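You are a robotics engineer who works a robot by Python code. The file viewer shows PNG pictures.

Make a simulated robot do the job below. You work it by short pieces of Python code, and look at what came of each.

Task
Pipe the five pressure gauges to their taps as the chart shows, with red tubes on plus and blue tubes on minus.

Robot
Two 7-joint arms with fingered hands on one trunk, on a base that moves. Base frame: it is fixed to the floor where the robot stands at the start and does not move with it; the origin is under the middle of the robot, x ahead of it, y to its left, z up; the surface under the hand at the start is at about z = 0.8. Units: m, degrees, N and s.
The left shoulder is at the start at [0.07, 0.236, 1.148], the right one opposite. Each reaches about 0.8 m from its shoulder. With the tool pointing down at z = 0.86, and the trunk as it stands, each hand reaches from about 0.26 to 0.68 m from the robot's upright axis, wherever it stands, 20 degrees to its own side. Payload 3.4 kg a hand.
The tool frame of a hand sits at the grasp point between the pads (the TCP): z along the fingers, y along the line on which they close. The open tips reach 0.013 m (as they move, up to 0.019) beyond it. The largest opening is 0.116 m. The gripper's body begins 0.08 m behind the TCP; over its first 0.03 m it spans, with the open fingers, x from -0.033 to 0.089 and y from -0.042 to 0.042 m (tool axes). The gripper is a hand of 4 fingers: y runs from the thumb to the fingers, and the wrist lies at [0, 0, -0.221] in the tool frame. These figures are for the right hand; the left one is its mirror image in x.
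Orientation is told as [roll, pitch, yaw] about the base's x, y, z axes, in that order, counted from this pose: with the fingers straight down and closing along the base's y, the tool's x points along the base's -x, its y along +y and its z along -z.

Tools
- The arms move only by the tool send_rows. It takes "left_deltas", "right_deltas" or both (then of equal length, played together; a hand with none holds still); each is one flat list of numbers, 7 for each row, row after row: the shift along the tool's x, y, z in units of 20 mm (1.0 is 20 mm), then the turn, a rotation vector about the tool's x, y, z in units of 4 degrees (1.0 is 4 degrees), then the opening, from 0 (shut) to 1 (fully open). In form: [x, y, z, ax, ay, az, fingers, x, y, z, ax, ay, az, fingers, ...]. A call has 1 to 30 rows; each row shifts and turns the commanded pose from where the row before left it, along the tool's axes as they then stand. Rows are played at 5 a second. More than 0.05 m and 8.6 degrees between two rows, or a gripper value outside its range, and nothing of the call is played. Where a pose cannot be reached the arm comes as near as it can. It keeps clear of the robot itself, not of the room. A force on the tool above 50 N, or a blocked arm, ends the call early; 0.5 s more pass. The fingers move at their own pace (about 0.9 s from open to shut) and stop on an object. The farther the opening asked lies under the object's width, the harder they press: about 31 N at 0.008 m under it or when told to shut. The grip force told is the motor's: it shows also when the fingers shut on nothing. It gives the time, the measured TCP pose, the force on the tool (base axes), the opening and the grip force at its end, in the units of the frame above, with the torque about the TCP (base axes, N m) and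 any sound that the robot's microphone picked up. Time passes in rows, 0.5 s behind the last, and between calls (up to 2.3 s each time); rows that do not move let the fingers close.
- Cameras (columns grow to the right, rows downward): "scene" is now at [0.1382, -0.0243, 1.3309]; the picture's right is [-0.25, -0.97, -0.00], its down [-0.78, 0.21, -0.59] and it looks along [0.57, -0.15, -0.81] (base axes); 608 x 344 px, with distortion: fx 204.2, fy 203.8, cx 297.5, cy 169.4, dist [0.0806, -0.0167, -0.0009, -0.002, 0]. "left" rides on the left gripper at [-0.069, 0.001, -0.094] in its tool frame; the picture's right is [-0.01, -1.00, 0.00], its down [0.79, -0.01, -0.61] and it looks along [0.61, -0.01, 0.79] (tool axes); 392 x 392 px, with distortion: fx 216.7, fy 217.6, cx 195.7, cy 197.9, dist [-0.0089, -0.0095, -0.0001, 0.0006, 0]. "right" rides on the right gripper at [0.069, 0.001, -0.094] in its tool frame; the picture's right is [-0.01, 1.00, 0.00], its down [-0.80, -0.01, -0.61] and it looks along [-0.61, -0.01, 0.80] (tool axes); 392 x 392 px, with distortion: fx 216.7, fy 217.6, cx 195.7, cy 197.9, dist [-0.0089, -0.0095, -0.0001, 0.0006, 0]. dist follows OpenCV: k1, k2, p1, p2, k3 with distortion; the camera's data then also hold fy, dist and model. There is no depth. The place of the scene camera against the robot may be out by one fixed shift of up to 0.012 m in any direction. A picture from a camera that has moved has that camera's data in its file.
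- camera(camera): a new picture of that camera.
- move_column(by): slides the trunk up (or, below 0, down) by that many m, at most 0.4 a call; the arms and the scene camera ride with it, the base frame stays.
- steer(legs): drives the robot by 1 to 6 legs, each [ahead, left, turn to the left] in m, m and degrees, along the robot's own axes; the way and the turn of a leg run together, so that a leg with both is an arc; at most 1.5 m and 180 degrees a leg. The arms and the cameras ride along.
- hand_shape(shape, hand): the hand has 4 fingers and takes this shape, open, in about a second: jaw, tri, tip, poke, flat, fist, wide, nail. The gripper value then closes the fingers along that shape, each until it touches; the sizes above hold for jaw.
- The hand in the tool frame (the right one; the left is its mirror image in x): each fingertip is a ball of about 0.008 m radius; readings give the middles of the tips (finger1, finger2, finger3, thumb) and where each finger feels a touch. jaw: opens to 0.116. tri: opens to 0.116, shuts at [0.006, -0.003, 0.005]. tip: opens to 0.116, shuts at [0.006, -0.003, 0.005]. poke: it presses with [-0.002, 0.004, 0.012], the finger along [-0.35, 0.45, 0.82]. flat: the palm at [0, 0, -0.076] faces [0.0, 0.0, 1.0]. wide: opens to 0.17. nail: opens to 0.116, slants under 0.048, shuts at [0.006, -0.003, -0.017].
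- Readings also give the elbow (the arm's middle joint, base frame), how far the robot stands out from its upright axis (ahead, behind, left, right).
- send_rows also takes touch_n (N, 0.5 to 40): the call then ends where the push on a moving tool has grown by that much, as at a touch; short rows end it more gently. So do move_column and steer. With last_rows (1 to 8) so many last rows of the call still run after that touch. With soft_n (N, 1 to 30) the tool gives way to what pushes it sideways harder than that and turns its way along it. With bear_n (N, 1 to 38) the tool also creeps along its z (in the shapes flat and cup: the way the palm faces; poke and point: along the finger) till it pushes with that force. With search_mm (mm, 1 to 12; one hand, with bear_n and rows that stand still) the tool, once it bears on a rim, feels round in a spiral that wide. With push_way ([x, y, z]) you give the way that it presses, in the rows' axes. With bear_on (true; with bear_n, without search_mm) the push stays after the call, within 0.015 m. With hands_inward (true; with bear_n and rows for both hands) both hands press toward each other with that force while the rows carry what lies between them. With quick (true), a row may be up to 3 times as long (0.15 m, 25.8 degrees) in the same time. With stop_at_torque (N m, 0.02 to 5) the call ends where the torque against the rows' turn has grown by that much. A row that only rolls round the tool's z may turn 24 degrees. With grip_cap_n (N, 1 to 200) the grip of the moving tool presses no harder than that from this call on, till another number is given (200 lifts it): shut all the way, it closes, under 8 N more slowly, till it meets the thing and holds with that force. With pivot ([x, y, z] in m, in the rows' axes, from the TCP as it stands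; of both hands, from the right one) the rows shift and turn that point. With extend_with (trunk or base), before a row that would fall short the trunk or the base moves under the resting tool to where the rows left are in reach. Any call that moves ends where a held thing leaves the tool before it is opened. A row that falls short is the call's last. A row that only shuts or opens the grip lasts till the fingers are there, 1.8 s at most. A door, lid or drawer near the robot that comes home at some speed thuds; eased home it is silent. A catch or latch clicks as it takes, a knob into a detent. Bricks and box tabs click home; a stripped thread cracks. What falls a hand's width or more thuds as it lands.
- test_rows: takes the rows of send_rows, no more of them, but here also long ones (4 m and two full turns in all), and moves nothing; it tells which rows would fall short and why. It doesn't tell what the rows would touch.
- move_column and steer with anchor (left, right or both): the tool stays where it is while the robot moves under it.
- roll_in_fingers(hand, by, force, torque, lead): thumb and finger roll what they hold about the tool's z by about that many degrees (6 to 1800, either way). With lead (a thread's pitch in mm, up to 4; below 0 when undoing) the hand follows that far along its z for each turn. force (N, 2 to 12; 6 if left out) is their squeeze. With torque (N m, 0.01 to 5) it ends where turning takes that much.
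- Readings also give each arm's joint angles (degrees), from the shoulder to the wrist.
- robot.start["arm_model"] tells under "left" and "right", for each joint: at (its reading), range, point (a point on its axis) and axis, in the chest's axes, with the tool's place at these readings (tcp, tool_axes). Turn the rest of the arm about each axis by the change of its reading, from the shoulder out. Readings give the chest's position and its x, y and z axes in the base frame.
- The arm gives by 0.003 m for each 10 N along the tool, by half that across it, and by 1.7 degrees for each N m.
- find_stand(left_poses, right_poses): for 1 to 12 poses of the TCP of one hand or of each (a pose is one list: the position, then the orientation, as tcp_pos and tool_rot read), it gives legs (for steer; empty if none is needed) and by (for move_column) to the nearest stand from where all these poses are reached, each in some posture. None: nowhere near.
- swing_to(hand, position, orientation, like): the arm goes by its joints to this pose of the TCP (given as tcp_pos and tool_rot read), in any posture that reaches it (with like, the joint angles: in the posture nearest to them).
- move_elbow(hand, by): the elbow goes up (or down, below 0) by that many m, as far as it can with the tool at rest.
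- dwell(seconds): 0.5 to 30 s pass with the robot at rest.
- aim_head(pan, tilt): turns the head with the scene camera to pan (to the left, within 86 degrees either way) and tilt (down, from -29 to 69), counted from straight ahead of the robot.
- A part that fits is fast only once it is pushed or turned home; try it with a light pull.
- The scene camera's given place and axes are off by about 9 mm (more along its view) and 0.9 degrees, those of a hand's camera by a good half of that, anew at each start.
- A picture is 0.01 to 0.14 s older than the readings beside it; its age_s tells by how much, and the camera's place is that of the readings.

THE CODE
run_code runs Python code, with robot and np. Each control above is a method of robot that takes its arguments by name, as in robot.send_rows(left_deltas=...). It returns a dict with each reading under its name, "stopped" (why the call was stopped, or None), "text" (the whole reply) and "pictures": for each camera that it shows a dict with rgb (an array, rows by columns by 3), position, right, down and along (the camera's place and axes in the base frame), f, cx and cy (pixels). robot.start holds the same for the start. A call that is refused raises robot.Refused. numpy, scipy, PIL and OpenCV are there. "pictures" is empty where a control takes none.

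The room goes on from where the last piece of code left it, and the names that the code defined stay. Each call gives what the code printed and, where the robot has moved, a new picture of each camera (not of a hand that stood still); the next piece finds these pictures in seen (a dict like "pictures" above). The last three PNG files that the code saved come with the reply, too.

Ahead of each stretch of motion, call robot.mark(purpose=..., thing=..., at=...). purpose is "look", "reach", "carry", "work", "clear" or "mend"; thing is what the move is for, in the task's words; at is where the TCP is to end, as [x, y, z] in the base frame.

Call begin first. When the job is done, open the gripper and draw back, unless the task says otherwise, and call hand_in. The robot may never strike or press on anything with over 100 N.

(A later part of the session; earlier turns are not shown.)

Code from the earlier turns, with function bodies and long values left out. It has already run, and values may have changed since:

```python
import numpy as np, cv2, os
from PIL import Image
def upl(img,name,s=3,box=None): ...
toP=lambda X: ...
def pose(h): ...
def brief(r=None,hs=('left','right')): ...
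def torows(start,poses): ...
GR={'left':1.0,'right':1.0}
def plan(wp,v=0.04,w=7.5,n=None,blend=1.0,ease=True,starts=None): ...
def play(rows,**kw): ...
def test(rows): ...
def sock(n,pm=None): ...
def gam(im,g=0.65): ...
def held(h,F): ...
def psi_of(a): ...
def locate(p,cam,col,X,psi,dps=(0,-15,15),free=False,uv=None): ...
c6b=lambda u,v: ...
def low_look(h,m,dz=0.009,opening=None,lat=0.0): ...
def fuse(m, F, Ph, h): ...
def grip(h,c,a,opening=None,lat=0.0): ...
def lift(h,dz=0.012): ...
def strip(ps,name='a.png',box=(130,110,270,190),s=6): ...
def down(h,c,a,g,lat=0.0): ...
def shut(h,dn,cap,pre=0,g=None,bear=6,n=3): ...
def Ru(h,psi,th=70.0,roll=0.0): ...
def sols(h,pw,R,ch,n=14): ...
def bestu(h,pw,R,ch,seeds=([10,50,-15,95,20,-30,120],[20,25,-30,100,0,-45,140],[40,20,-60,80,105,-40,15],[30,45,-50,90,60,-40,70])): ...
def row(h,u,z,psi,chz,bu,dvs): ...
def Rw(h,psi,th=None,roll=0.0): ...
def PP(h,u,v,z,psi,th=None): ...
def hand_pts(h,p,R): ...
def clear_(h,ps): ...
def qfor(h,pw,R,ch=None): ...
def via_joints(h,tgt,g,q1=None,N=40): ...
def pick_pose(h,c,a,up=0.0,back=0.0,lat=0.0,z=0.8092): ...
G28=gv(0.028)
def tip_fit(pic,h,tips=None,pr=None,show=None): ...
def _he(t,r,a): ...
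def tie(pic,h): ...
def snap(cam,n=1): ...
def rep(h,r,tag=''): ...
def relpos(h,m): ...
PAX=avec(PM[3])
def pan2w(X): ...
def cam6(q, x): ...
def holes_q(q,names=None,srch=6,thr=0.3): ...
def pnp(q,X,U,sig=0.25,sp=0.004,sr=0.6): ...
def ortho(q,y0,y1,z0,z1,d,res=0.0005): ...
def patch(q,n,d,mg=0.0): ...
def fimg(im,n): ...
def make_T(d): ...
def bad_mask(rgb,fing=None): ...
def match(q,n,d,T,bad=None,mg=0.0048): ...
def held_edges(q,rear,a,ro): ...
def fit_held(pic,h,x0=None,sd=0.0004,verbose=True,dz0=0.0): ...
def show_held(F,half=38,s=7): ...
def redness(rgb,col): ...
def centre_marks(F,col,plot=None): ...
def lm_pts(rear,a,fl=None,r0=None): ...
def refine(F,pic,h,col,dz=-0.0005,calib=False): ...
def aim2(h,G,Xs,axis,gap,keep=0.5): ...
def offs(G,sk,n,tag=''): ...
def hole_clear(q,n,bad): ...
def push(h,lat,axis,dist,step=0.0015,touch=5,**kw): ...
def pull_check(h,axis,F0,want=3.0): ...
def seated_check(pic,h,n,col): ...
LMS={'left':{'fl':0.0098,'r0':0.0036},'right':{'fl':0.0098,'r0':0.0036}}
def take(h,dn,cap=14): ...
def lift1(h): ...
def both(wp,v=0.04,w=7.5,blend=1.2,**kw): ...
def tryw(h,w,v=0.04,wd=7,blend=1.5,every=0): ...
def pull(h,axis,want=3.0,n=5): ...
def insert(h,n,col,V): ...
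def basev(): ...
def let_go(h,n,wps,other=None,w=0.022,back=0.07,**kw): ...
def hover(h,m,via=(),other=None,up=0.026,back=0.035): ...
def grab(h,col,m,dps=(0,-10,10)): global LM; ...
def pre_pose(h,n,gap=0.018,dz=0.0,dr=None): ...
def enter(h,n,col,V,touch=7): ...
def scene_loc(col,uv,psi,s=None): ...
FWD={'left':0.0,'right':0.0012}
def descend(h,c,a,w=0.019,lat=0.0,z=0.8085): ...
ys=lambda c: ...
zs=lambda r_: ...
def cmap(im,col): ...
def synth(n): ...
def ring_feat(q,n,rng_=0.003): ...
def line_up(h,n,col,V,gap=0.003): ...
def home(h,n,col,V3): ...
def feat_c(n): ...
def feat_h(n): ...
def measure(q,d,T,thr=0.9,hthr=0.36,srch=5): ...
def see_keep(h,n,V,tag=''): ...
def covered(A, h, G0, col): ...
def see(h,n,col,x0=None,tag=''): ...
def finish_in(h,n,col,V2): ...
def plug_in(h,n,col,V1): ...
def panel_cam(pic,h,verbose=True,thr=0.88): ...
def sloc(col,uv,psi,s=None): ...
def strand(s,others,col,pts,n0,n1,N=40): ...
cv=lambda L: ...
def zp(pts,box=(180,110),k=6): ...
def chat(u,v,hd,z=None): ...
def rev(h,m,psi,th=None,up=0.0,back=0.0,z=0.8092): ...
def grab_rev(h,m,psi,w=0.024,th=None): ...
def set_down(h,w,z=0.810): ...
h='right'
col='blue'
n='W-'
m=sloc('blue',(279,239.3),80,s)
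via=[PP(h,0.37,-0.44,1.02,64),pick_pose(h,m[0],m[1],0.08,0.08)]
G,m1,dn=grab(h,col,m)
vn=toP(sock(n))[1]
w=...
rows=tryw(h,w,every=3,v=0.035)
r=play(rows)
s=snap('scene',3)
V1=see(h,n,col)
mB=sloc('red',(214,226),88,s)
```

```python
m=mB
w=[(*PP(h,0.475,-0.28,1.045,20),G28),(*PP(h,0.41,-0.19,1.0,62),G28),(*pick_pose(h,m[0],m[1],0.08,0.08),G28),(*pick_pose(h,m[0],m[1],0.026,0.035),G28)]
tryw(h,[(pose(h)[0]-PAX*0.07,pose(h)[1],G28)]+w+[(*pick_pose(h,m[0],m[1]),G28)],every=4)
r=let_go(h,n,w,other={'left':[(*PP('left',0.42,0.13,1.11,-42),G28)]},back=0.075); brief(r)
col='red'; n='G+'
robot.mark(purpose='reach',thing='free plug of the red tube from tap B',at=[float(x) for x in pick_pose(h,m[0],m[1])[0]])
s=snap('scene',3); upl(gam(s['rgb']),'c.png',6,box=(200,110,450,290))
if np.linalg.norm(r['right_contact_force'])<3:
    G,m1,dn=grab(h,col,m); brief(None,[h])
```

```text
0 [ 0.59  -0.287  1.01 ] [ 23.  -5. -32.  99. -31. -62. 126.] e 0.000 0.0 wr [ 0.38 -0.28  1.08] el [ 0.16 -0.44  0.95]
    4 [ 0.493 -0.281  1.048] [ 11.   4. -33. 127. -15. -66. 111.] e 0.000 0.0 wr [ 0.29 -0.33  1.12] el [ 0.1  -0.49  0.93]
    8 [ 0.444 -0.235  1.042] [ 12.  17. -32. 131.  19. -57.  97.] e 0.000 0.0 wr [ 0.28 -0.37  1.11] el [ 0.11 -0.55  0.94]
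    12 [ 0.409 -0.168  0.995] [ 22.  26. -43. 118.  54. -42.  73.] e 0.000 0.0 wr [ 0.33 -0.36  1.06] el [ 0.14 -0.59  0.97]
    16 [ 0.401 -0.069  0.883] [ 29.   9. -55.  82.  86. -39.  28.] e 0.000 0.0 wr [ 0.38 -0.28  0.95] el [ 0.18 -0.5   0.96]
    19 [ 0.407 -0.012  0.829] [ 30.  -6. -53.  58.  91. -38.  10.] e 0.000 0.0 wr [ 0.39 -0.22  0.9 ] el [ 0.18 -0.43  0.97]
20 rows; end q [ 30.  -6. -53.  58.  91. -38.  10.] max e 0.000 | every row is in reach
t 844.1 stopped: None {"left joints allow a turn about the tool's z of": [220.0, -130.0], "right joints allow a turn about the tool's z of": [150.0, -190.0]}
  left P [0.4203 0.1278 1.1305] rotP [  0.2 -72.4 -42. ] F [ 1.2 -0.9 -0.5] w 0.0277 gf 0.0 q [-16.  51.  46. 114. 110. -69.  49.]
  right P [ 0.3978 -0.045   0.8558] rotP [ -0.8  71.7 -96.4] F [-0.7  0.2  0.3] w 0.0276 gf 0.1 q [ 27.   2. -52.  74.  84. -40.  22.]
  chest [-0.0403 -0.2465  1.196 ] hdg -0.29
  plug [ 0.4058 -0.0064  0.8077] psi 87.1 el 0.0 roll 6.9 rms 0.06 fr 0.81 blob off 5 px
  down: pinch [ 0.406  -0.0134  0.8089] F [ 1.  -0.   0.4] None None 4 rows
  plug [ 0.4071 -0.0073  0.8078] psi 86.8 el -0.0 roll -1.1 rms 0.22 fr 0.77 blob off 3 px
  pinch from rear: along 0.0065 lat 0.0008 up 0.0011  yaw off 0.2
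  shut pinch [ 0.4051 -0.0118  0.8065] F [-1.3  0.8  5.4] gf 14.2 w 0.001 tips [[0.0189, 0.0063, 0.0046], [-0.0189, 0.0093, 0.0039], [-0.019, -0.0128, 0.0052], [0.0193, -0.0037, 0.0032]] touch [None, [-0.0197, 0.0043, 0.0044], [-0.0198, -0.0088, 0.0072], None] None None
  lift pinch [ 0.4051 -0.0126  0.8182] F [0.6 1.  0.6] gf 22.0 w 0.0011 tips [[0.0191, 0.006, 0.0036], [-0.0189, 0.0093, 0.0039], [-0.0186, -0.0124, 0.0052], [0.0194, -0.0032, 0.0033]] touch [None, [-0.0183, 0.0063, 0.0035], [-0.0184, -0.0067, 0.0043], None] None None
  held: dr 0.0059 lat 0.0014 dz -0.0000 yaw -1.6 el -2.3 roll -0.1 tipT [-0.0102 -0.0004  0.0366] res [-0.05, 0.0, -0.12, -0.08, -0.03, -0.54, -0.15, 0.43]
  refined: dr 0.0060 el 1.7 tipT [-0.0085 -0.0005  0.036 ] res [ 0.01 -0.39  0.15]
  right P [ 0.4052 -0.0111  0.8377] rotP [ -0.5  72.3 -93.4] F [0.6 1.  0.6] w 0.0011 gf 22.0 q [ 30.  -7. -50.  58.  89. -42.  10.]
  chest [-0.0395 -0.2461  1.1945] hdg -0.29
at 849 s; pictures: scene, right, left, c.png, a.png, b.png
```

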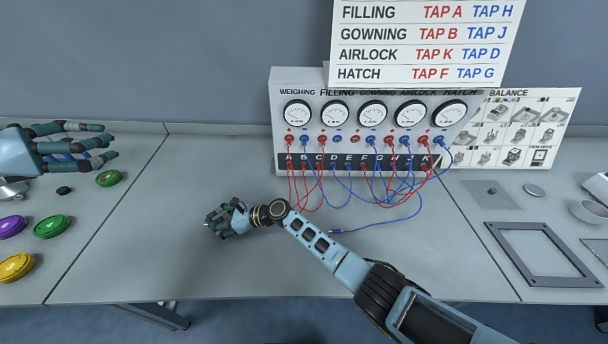

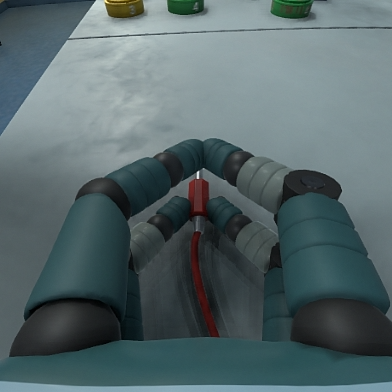

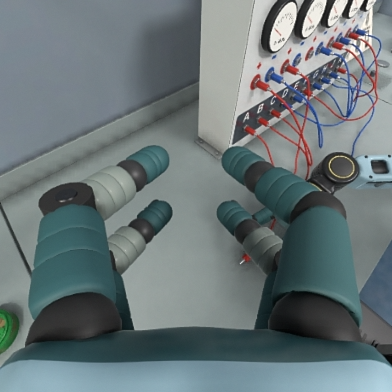

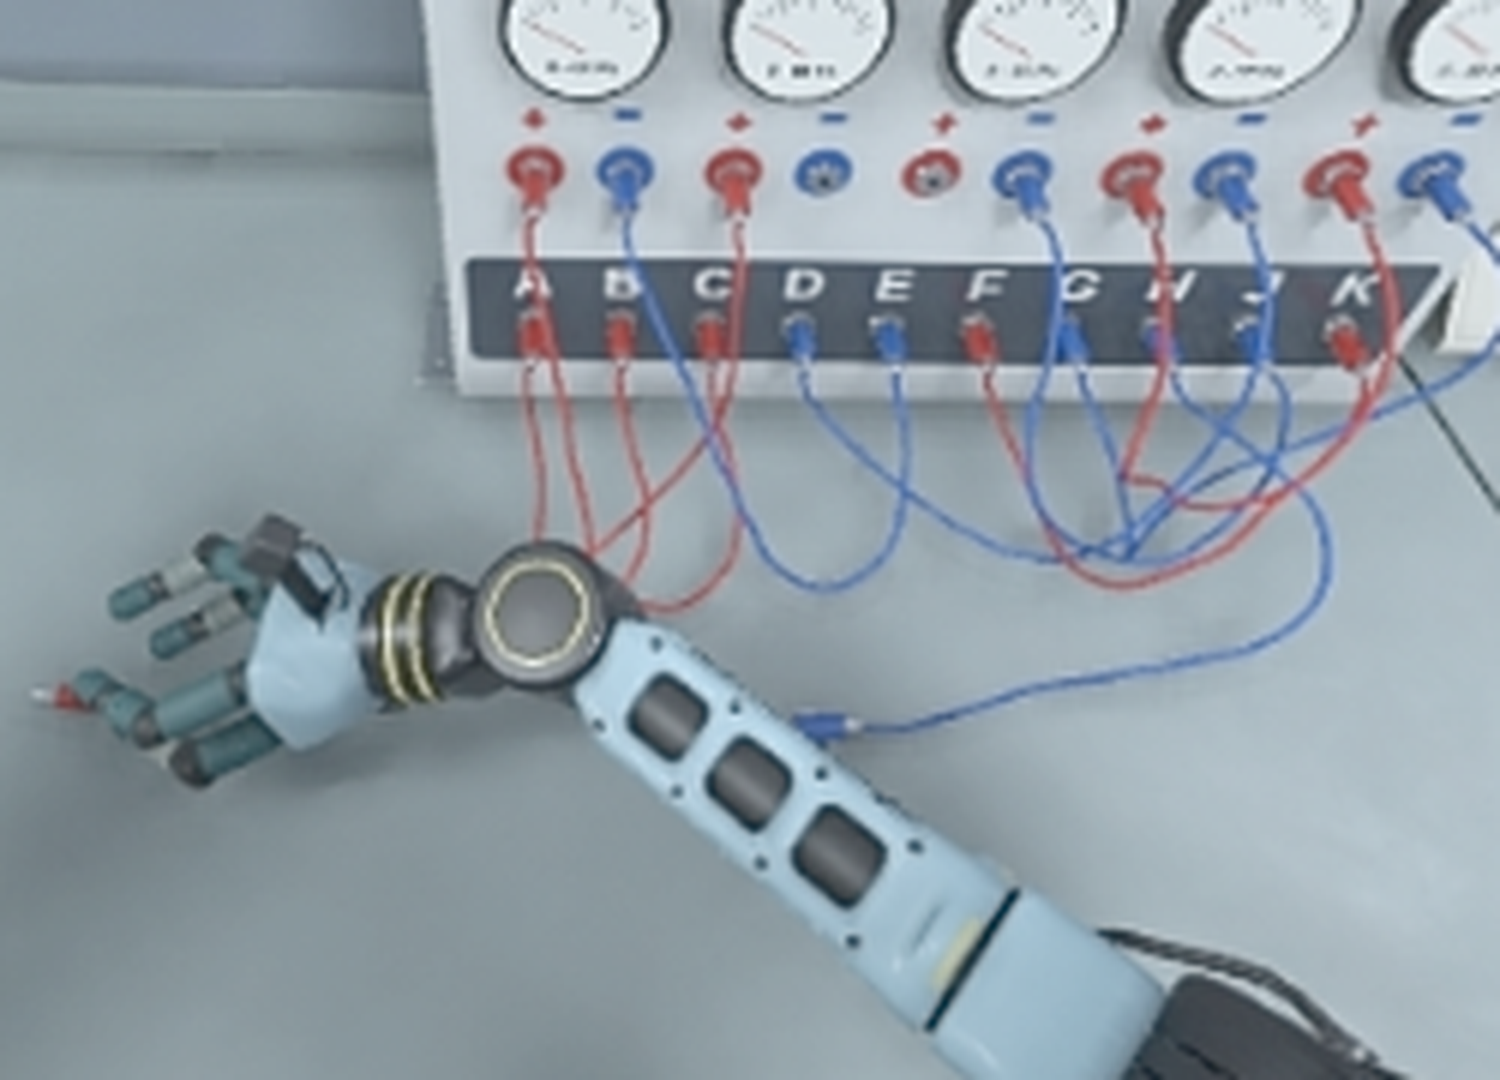

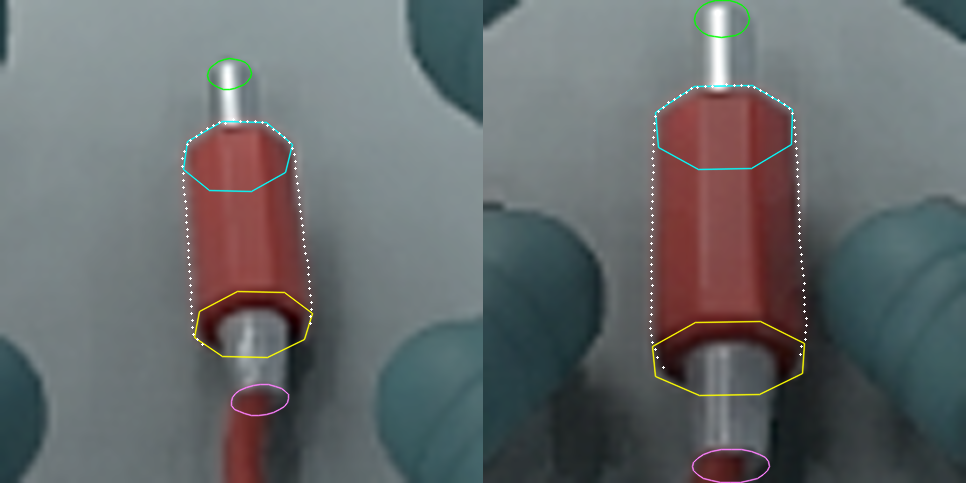

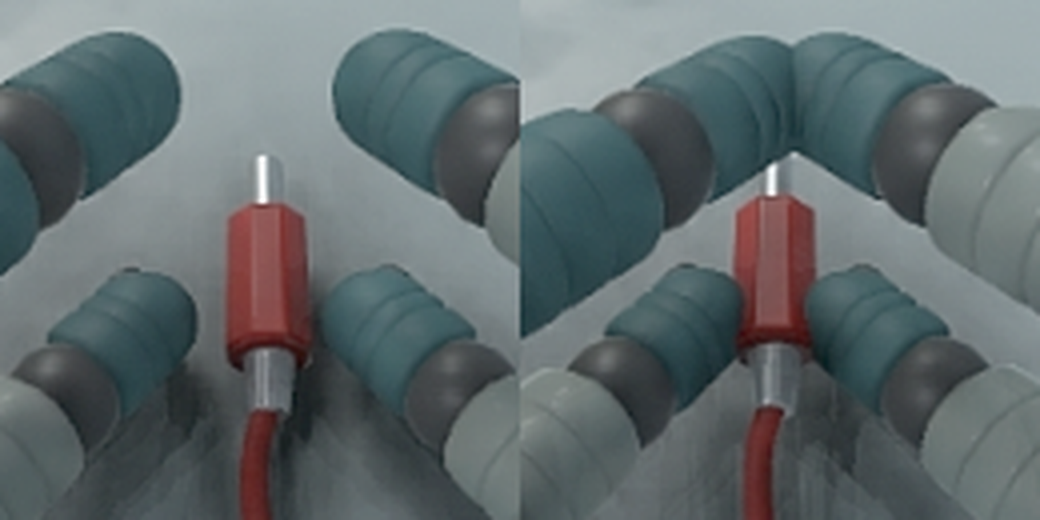

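```python
vn=toP(sock(n))[1]
robot.mark(purpose='carry',thing='red tube to the GOWNING plus port',at=[float(x) for x in pre_pose(h,n,0.018,-0.002,G['dr'])[0]])
w=[(*PP(h,0.40,-0.05,0.90,80),0),(*PP(h,0.41,-0.24,0.99,58),0),(*PP(h,0.455,-0.41,1.01,28),0),(*PP(h,0.53,vn+0.003,1.0,4),0),(*pre_pose(h,n,0.018,-0.002,G['dr']),0)]
rows=tryw(h,w,every=4,v=0.032)
assert 'every row' in test(rows)['text']
r=play(rows); brief(r,[h])
s=snap('scene',3); upl(gam(s['rgb']),'a.png',6,box=(200,110,450,290))
V1=see(h,n,col); Image.fromarray(show_held(V1['F'])).save('b.png')
```

```text
0 [ 0.405 -0.016  0.848] [ 30.  -5. -51.  61.  89. -41.  13.] e 0.000 0.0 wr [ 0.39 -0.23  0.91] el [ 0.18 -0.44  0.97]
    4 [ 0.402 -0.083  0.935] [ 30.  16. -56.  98.  67. -34.  56.] e 0.000 0.0 wr [ 0.35 -0.29  1.  ] el [ 0.18 -0.53  0.97]
    8 [ 0.409 -0.196  0.989] [ 20.  32. -43. 122.  53. -39.  77.] e 0.000 0.0 wr [ 0.31 -0.38  1.06] el [ 0.13 -0.61  0.98]
    12 [ 0.431 -0.313  1.018] [  3.  39. -21. 134.  43. -42.  89.] e 0.000 0.0 wr [ 0.28 -0.46  1.09] el [ 0.06 -0.65  0.98]
    16 [ 0.474 -0.418  1.027] [ -5.  27.  -5. 136.  28. -51.  94.] e 0.000 0.0 wr [ 0.28 -0.5   1.1 ] el [ 0.03 -0.6   0.95]
    20 [ 0.563 -0.456  1.011] [  8.   9.  -9. 118.  -4. -54. 104.] e 0.000 0.0 wr [ 0.35 -0.46  1.08] el [ 0.09 -0.52  0.93]
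    21 [ 0.573 -0.457  1.008] [ 10.   8.  -9. 116.  -5. -53. 105.] e 0.000 0.0 wr [ 0.36 -0.46  1.08] el [ 0.1  -0.52  0.93]
22 rows; end q [ 10.   8.  -9. 116.  -5. -53. 105.] max e 0.000 | every row is in reach
t 853.9 stopped: None {'right_touch': [None, [-0.0192, 0.0056, 0.0038], [-0.0188, -0.0071, 0.0047], None], "right joints allow a turn about the tool's z of": [50.0, -360.0]}
  right P [ 0.5725 -0.4565  1.0114] rotP [   1.1   72.  -179.1] F [-0.5  0.2 -0.6] w 0.0011 gf 21.8 q [ 11.  12. -12. 116.  -6. -54. 109.]
  chest [-0.0402 -0.2468  1.1957] hdg -0.29
  refined: dr 0.0060 el 1.7 tipT [-0.0083 -0.0002  0.0359] res [-0.01 -0.    0.01]
  panel fit [ 1.6 -1.1 -1.1] [0.06 0.19 0.04] tF+ rF+ tF- rF- tG+ rG+ tG- rG- tA+ rA+ tB hF- | off: {'tF+': [0.4, 0.1]}
   tip from mouth: depth -18.7 left -0.4 up 1.2 mm; yaw -1.6 el 1.7
at 854 s; pictures: scene, right, a.png, b.png
```

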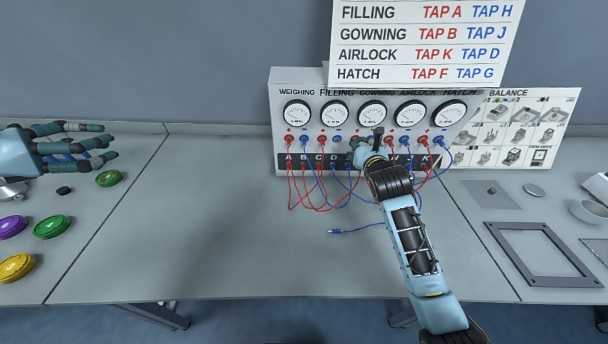

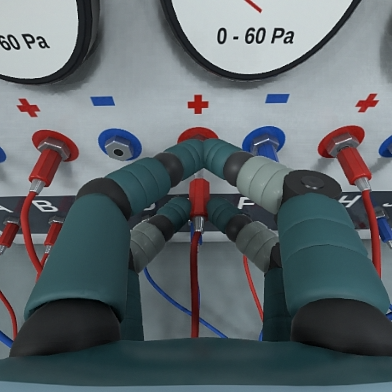

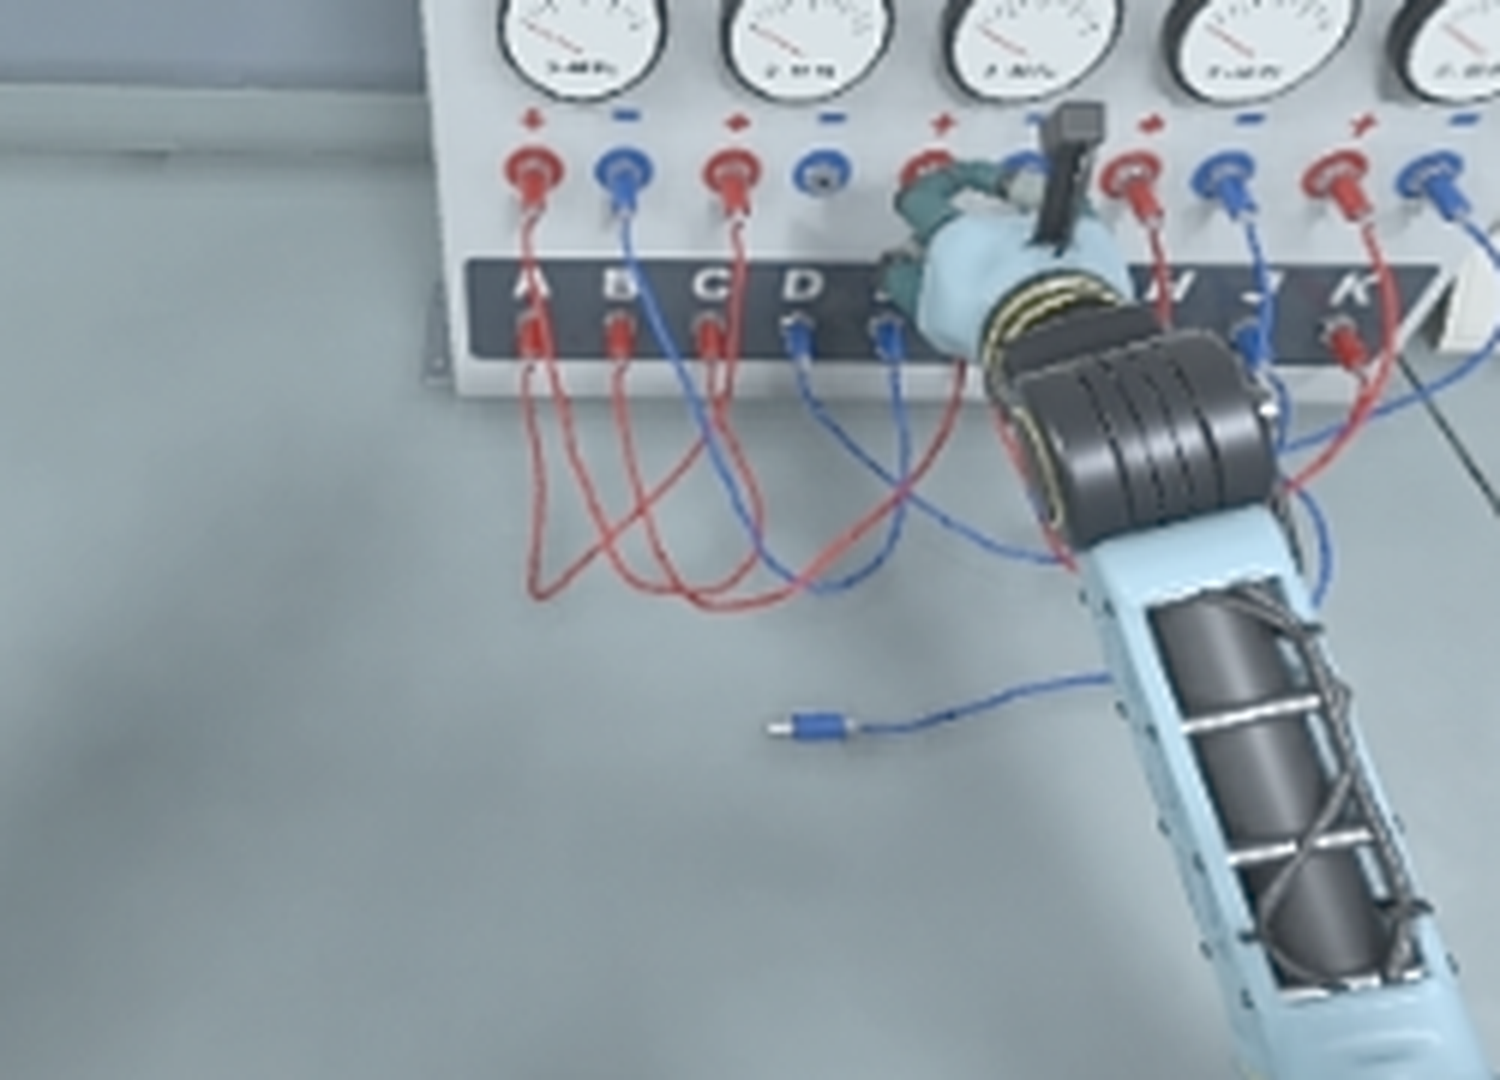

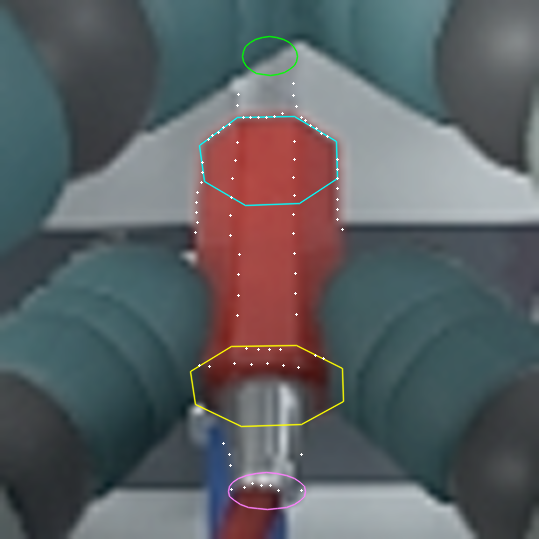

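```python
mH=sloc('blue',(336,230.7),90,s)
robot.mark(purpose='work',thing='red tube plug into the GOWNING plus port',at=[float(x) for x in pre_pose(h,n,-0.012,0,G['dr'])[0]])
ok,Vs=plug_in(h,n,col,V1)
```

```text
plug [ 0.394  -0.3859  0.8077] psi 92.5 el 0.0 roll -0.6 rms 0.10 fr 0.68 blob off 0 px
  refined: dr 0.0060 el 0.7 tipT [-0.0084 -0.0001  0.036 ] res [-0.   -0.    0.01]
  panel fit [ 3.2 -1.5 -1.3] [ 0.06  0.02 -0.05] tF+ rF+ tF- rF- tG+ tG- rG- tA+ rA+ tB hF- | off: {'tF+': [0.4, 0.1], 'hF-': [0.5, 0.4]}
  lined tip from mouth: depth -2.0 left -1.2 up -0.4 mm; yaw -0.4 el 0.7
  push: moved [8.8 2.6 0.8] F [-3.1 -0.8 -0.7] gf 21.8 None None
  refined: dr 0.0062 el 0.5 tipT [-0.0085  0.0002  0.0358] res [-0.01  0.15 -0.05]
  panel fit [ 0.3 -2.3 -1.8] [ 0.04  0.04 -0.1 ] tF+ rF+ tF- rF- tG+ tG- rG- rA+ | off: {'tF+': [0.5, 0.1]}
  entered tip from mouth: depth 3.7 left 0.0 up -0.1 mm; yaw -0.9 el 0.5
  push: moved [10.6 -2.5  0.6] F [-17.9   0.   -4.5] gf 21.1 None snap
  refined: dr 0.0068 el 3.6 tipT [-0.0069 -0.0001  0.0345] res [-0.02 -0.05  0.05]
  panel fit [ 1.3 -0.2 -1. ] [ 0.07  0.19 -0.15] tF+ rF+ tF- rF- tG- rA+ tB | off: {'tF+': [0.4, 0.0]}
  pushed tip from mouth: depth 14.0 left 0.0 up 2.7 mm; yaw -0.2 el 3.6
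  pull: moved [-3.3  0.4 -0.9] F [ 7.2  0.7 -0.5] None None
  refined: dr 0.0055 el 1.1 tipT [-0.0082 -0.0006  0.0365] res [-0.01  0.14 -0.04]
  panel fit [ 2.5 -1.  -1. ] [0.09 0.28 0.03] tF+ rF+ tF- rF- tG- rG- rA+ tB | off: {}
  pulled tip from mouth: depth 13.4 left 0.4 up 0.3 mm; yaw 0.7 el 1.1
  SEATED
at 862 s; pictures: scene, right, a.png
```

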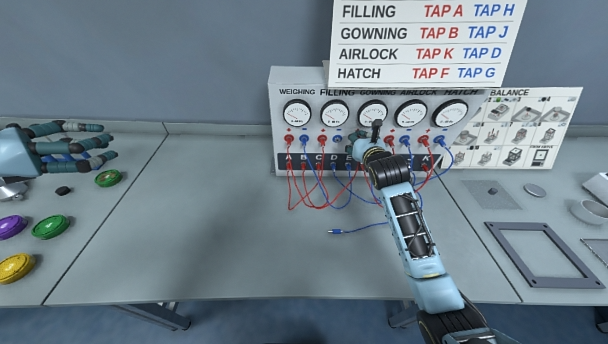

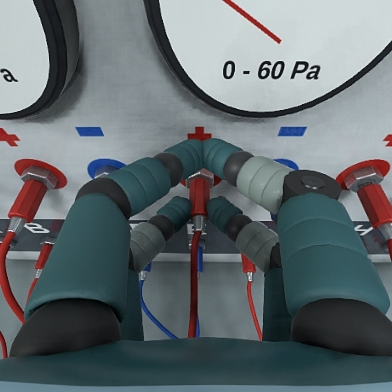

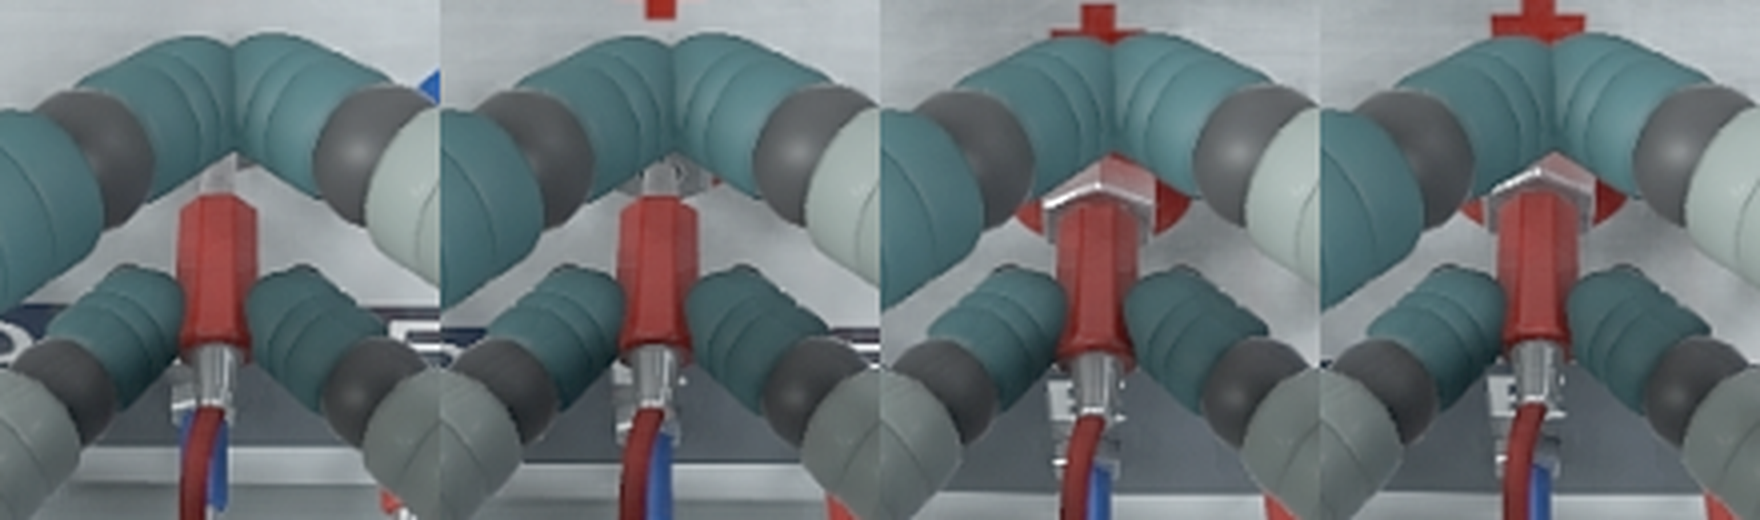

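```python
m=mH
w=[(*PP(h,0.475,-0.46,1.05,20),G28),(*PP(h,0.385,-0.47,1.02,66),G28),(*pick_pose(h,m[0],m[1],0.09,0.07,lat=0.02),G28),(*pick_pose(h,m[0],m[1],0.026,0.035),G28)]
tryw(h,[(pose(h)[0]-PAX*0.07,pose(h)[1],G28)]+w+[(*pick_pose(h,m[0],m[1]),G28)],every=3)
r=let_go(h,n,w,back=0.075); brief(r,[h])
col='blue'; n='F-'
robot.mark(purpose='reach',thing='free plug of the blue tube from tap H',at=[float(x) for x in pick_pose(h,m[0],m[1])[0]])
s=snap('scene',3); upl(gam(s['rgb']),'c.png',6,box=(230,110,480,290))
H=snap(h,3); m,i1=locate(H,h,col,m[0],psi_of(m[1]),dps=(0,-10,10))
```

```text
0 [ 0.59  -0.457  1.011] [ 14.  11. -11. 112.  -2. -53. 106.] e 0.000 0.0 wr [ 0.38 -0.46  1.08] el [ 0.12 -0.53  0.94]
    3 [ 0.507 -0.458  1.039] [  1.  19.  -4. 133.  14. -58.  98.] e 0.000 0.0 wr [ 0.3  -0.5   1.11] el [ 0.06 -0.57  0.94]
    6 [ 0.455 -0.462  1.062] [ -8.  35.  12. 136.  57. -53.  81.] e 0.000 0.0 wr [ 0.27 -0.57  1.13] el [ 0.02 -0.65  0.97]
    9 [ 0.415 -0.466  1.049] [-13.  40.  21. 128.  93. -60.  50.] e 0.000 0.0 wr [ 0.28 -0.63  1.12] el [ 0.01 -0.67  0.99]
    12 [ 0.384 -0.468  1.012] [ -8.  40.  17. 114. 109. -77.  27.] e 0.000 0.0 wr [ 0.32 -0.67  1.08] el [ 0.03 -0.67  0.99]
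    15 [ 0.379 -0.461  0.92 ] [  8.  43.  -6.  88. 115. -90.   2.] e 0.000 0.0 wr [ 0.39 -0.67  0.99] el [ 0.08 -0.67  1.  ]
    18 [ 0.392 -0.406  0.837] [ 13.  34. -17.  76. 109. -84.  -7.] e 0.000 0.0 wr [ 0.4  -0.62  0.91] el [ 0.1  -0.63  0.98]
    19 [ 0.392 -0.395  0.829] [ 13.  33. -19.  75. 108. -83.  -8.] e 0.000 0.0 wr [ 0.4  -0.61  0.9 ] el [ 0.11 -0.62  0.97]
20 rows; end q [ 13.  33. -19.  75. 108. -83.  -8.] max e 0.000 | every row is in reach
t 868.0 stopped: None {"right joints allow a turn about the tool's z of": [180.0, -160.0]}
  right P [ 0.3903 -0.4314  0.8564] rotP [ -0.8  72.1 -88.2] F [ 0.1 -0.7  0.1] w 0.0264 gf 0.1 q [ 11.  34. -10.  78. 107. -90.  -5.]
  chest [-0.0396 -0.2465  1.1937] hdg -0.29
  plug [ 0.3932 -0.3928  0.8076] psi 92.2 el -0.1 roll -10.7 rms 0.09 fr 0.83 blob off 2 px
at 868 s; pictures: scene, right, c.png
```

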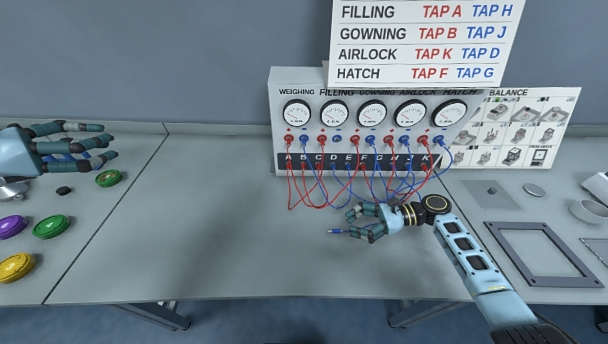

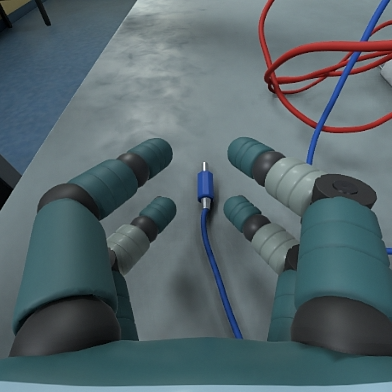

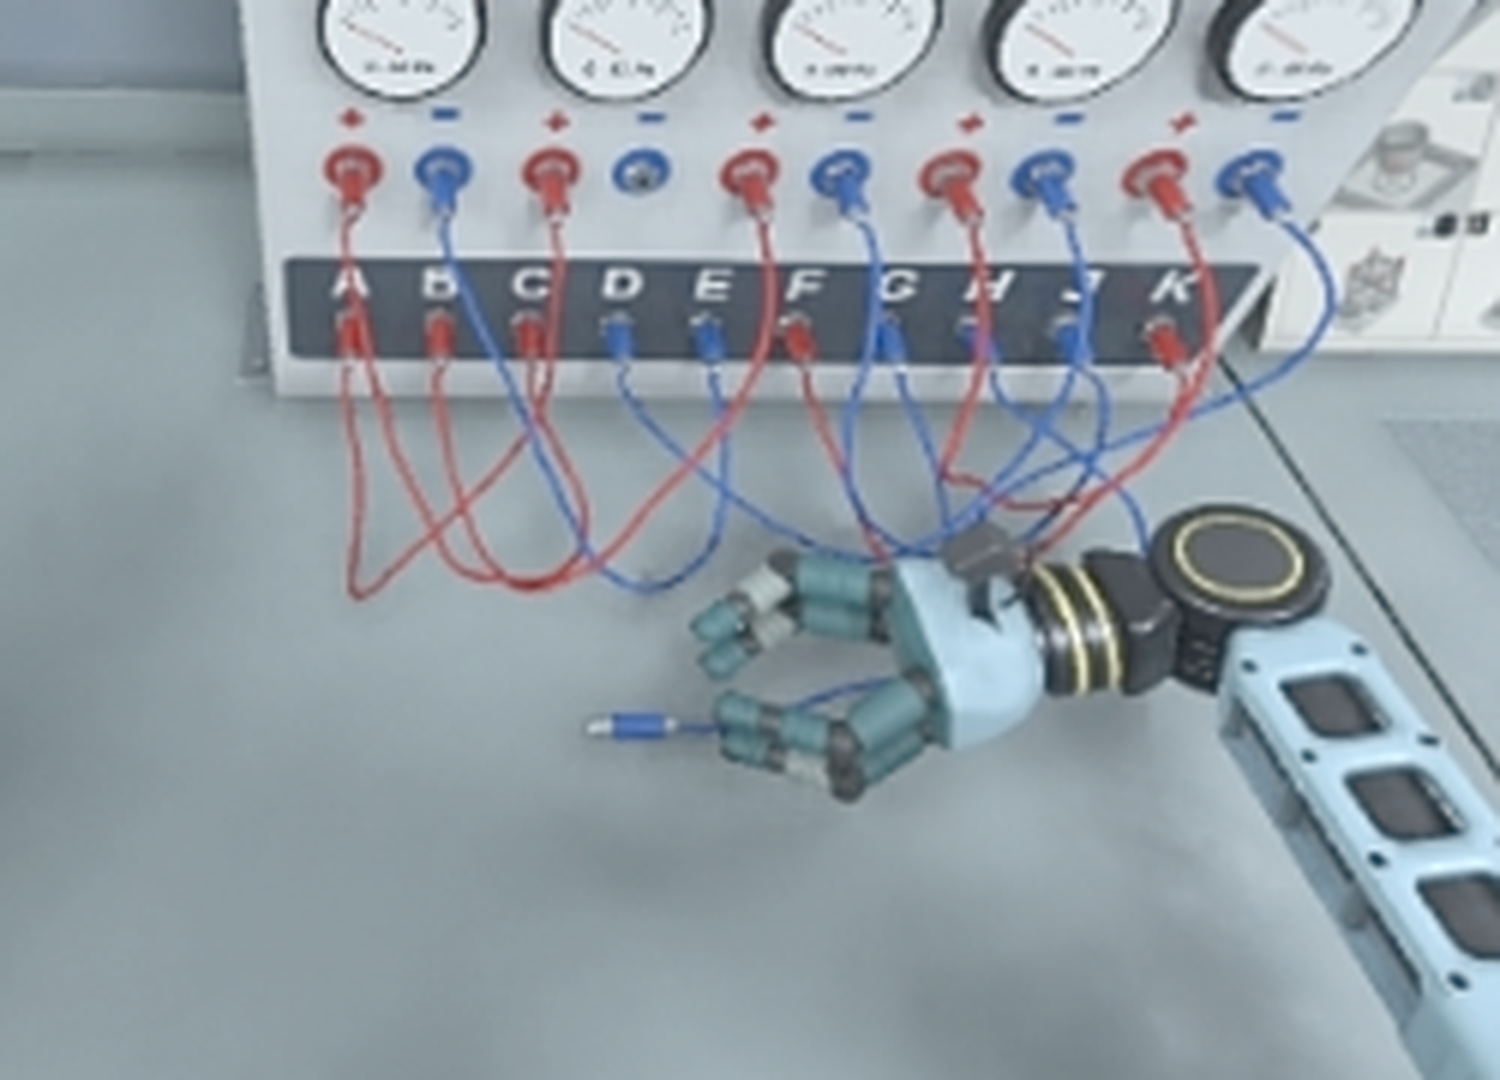

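```python
print(FWD); FWD['right']+=0.0012
G,m1,dn=grab(h,col,m,dps=(0,)); brief(None,[h])
```

```text
{'left': 0.0, 'right': 0.0005}
  plug [ 0.3931 -0.3931  0.8077] psi 92.4 el -0.1 roll -2.2 rms 0.24 fr 0.82 blob off 2 px
  down: pinch [ 0.3935 -0.3959  0.8091] F [-0.2 -0.   0.5] None None 5 rows
  plug [ 0.3927 -0.3934  0.8076] psi 92.0 el -0.0 roll 0.0 rms 0.11 fr 0.78 blob off 2 px
  pinch from rear: along 0.0100 lat -0.0007 up 0.0015  yaw off 0.5
  OFF CENTRE
  right P [ 0.3935 -0.3944  0.8286] rotP [ -0.7  72.1 -88.2] F [-0.2 -0.   0.5] w 0.0184 gf 0.1 q [ 12.  29. -14.  75. 104. -86.  -7.]
  chest [-0.0397 -0.2464  1.1937] hdg -0.29
at 870 s; pictures: scene, right, a.png
```

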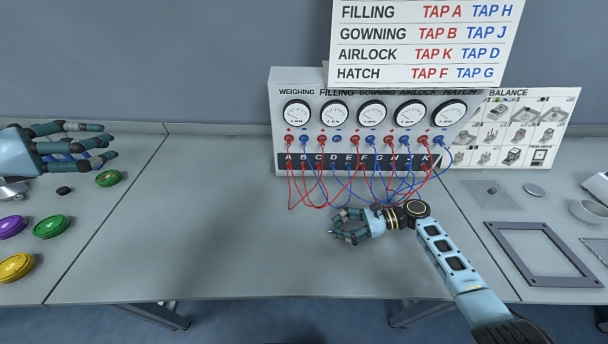

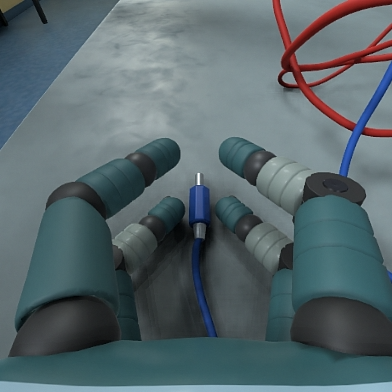

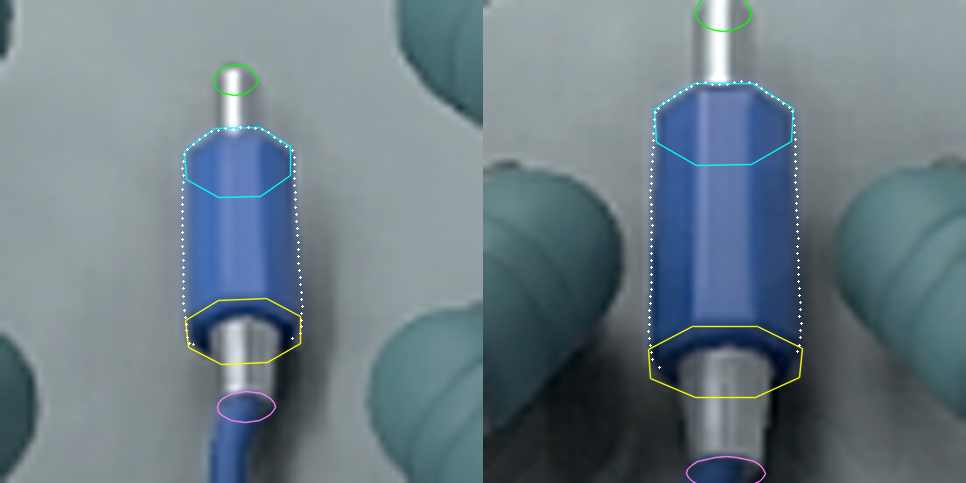

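```python
FWD['right']=0.0005
p,R=pose(h); r=play({h:torows((p,R),[(p-m1[1]*0.0022,R,GR[h])])})
P1=snap(h,2); m1,i2=locate(P1,h,col,m1[0],psi_of(m1[1]),dps=(0,)); relpos(h,m1)
r=take(h,dn); r=lift1(h); P4=snap(h,2); LM=LMS[h]; G=refine(fit_held(P4,h),P4,h,col); strip([P1,P4],'b.png',box=(135,130,265,260),s=4)
vn=toP(sock(n))[1]
w=[(*PP(h,0.39,-0.405,0.89,86),0),(*PP(h,0.425,-0.42,0.99,50),0),(*PP(h,0.47,-0.408,1.015,18),0),(*PP(h,0.53,vn,1.003,2),0),(*pre_pose(h,n,0.018,-0.002,G['dr']),0)]
rows=tryw(h,w,every=3,v=0.025,wd=6)
```

```text
plug [ 0.3926 -0.3929  0.8076] psi 91.8 el -0.1 roll 0.1 rms 0.09 fr 0.79 blob off 3 px
  pinch from rear: along 0.0074 lat -0.0007 up 0.0013  yaw off 0.7
  shut pinch [ 0.3926 -0.3981  0.8075] F [0.1 0.1 4.7] gf 13.7 w 0.0025 tips [[0.0189, 0.0054, 0.0034], [-0.0191, 0.0117, 0.0049], [-0.0193, -0.0125, 0.0043], [0.0188, -0.0061, 0.003]] touch [None, [-0.0192, 0.0064, 0.006], [-0.0201, -0.0076, 0.0068], None] None None
  lift pinch [ 0.3943 -0.3989  0.8181] F [ 0.1  0.1 -1.1] gf 21.9 w 0.0027 tips [[0.0189, 0.0054, 0.0034], [-0.0186, 0.011, 0.0052], [-0.0183, -0.0114, 0.0049], [0.0188, -0.0061, 0.003]] touch [None, [-0.0189, 0.0065, 0.0048], [-0.0195, -0.0054, 0.0042], None] None None
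  held: dr 0.0072 lat 0.0003 dz -0.0001 yaw -0.5 el 1.4 roll -0.9 tipT [-0.0084  0.0001  0.0347] res [-0.11, 0.02, 0.2, -0.01, -0.24, -0.19, -0.04, -0.04]
  refined: dr 0.0065 el 2.2 tipT [-0.0082  0.0001  0.0354] res [-0.01 -0.03  0.03]
    0 [ 0.394 -0.398  0.846] [ 12.  32. -14.  78. 106. -85.  -5.] e 0.000 0.0 wr [ 0.4  -0.61  0.91] el [ 0.1  -0.62  0.97]
    3 [ 0.393 -0.404  0.91 ] [  5.  39.  -9.  95. 110. -77.   8.] e 0.000 0.0 wr [ 0.38 -0.61  0.98] el [ 0.07 -0.65  0.98]
    6 [ 0.408 -0.411  0.96 ] [ -6.  39.   2. 113. 102. -62.  26.] e 0.000 0.0 wr [ 0.33 -0.61  1.03] el [ 0.03 -0.66  0.98]
    9 [ 0.426 -0.417  1.005] [-12.  40.   7. 128.  84. -49.  51.] e 0.000 0.0 wr [ 0.29 -0.58  1.07] el [ 0.01 -0.66  0.99]
    12 [ 0.45  -0.413  1.023] [ -9.  34.   1. 136.  47. -47.  82.] e 0.000 0.0 wr [ 0.27 -0.53  1.09] el [ 0.02 -0.63  0.97]
    15 [ 0.483 -0.405  1.031] [ -2.  16. -10. 136.  11. -57.  98.] e 0.000 0.0 wr [ 0.28 -0.46  1.1 ] el [ 0.04 -0.55  0.93]
    18 [ 0.548 -0.397  1.017] [  8.   5. -18. 120. -15. -58. 110.] e 0.000 0.0 wr [ 0.34 -0.4   1.08] el [ 0.09 -0.5   0.93]
    20 [ 0.573 -0.397  1.008] [ 12.   4. -18. 113. -16. -55. 112.] e 0.000 0.0 wr [ 0.36 -0.4   1.08] el [ 0.11 -0.49  0.93]
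21 rows; end q [ 12.   4. -18. 113. -16. -55. 112.] max e 0.000 | every row is in reach
at 873 s; pictures: scene, right, b.png
```

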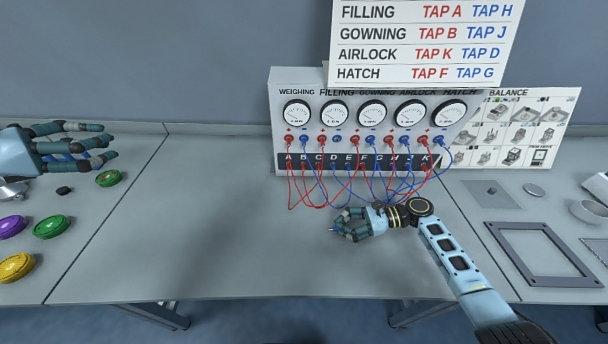

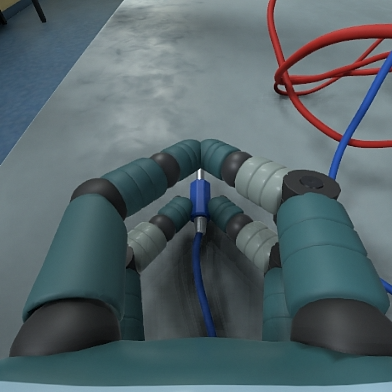

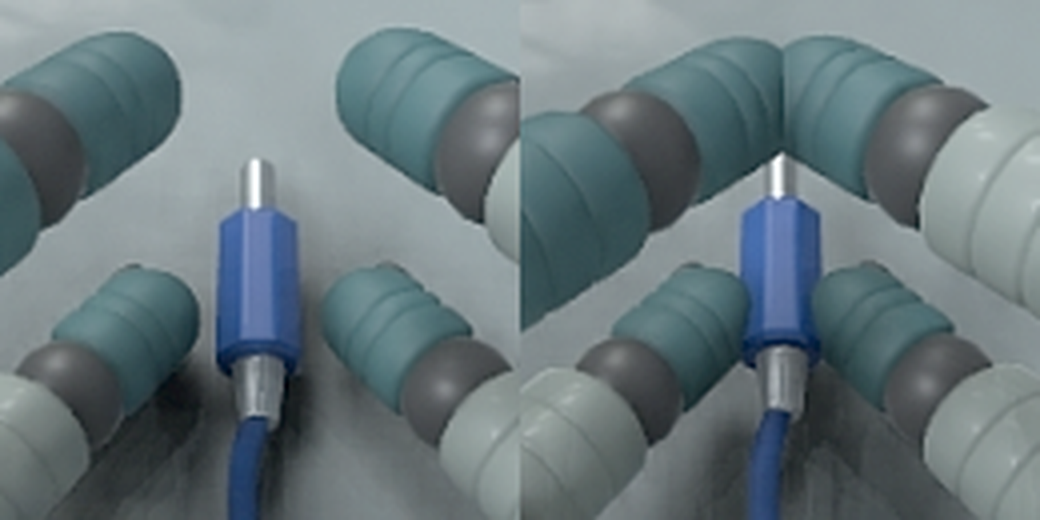

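```python
robot.mark(purpose='carry',thing='blue tube to the FILLING minus port',at=[float(x) for x in pre_pose(h,n,0.018,-0.002,G['dr'])[0]])
w=[(*PP(h,0.39,-0.41,0.89,86),0),(*PP(h,0.425,-0.435,0.985,50),0),(*PP(h,0.475,-0.425,1.012,18),0)]
rows=tryw(h,w,v=0.025,wd=6); r=play(rows); brief(r,[h])
s=snap('scene',3); upl(gam(s['rgb']),'c.png',6,box=(230,110,480,290))
if np.linalg.norm(r['right_contact_force'])<2.5:
    rows,ps=plan({h:[(*PP(h,0.535,vn-0.003,1.002,2),0),(*pre_pose(h,n,0.018,-0.002,G['dr']),0)]},v=0.02)
    r=play(rows,touch_n=4); brief(r,[h])
    s=snap('scene',3); upl(gam(s['rgb']),'a.png',6,box=(230,110,480,290))
    V1=see(h,n,col); Image.fromarray(show_held(V1['F'])).save('b.png')
```

```text
17 rows; end q [ -5.  20.  -4. 137.  21. -56.  94.] max e 0.000 | every row is in reach
t 877.3 stopped: None {'right_touch': [None, [-0.0195, 0.0072, 0.0049], [-0.0191, -0.0058, 0.0052], None], "right joints allow a turn about the tool's z of": [60.0, -350.0]}
  right P [ 0.4736 -0.4244  1.0314] rotP [   0.1   72.  -162.1] F [ 0.   0.  -0.4] w 0.0027 gf 22.0 q [ -5.  18.  -4. 138.  20. -57.  93.]
  chest [-0.04   -0.2462  1.1937] hdg -0.29
t 882.1 stopped: None {'right_touch': [None, [-0.0186, 0.0076, 0.0053], [-0.0192, -0.0055, 0.0046], None], "right joints allow a turn about the tool's z of": [10.0, -360.0]}
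  right P [ 0.5742 -0.3956  1.0091] rotP [   0.    71.9 -180. ] F [-0.8  0.1 -0.4] w 0.0027 gf 21.4 q [ 10.  -2. -15. 113. -17. -54. 105.]
  chest [-0.0398 -0.2454  1.1946] hdg -0.29
  refined: dr 0.0067 el 3.1 tipT [-0.0077 -0.0003  0.035 ] res [-0.01 -0.18  0.09]
  panel fit [ 1.9 -1.8 -0.8] [0.1  0.08 0.09] tW- rW- tF+ rF+ tF- rF- tG+ rG+ tG- rG- tA tG tcL | off: {}
   tip from mouth: depth -16.9 left 0.2 up 0.3 mm; yaw 0.2 el 3.1
at 882 s; pictures: scene, right, c.png, a.png, b.png
```

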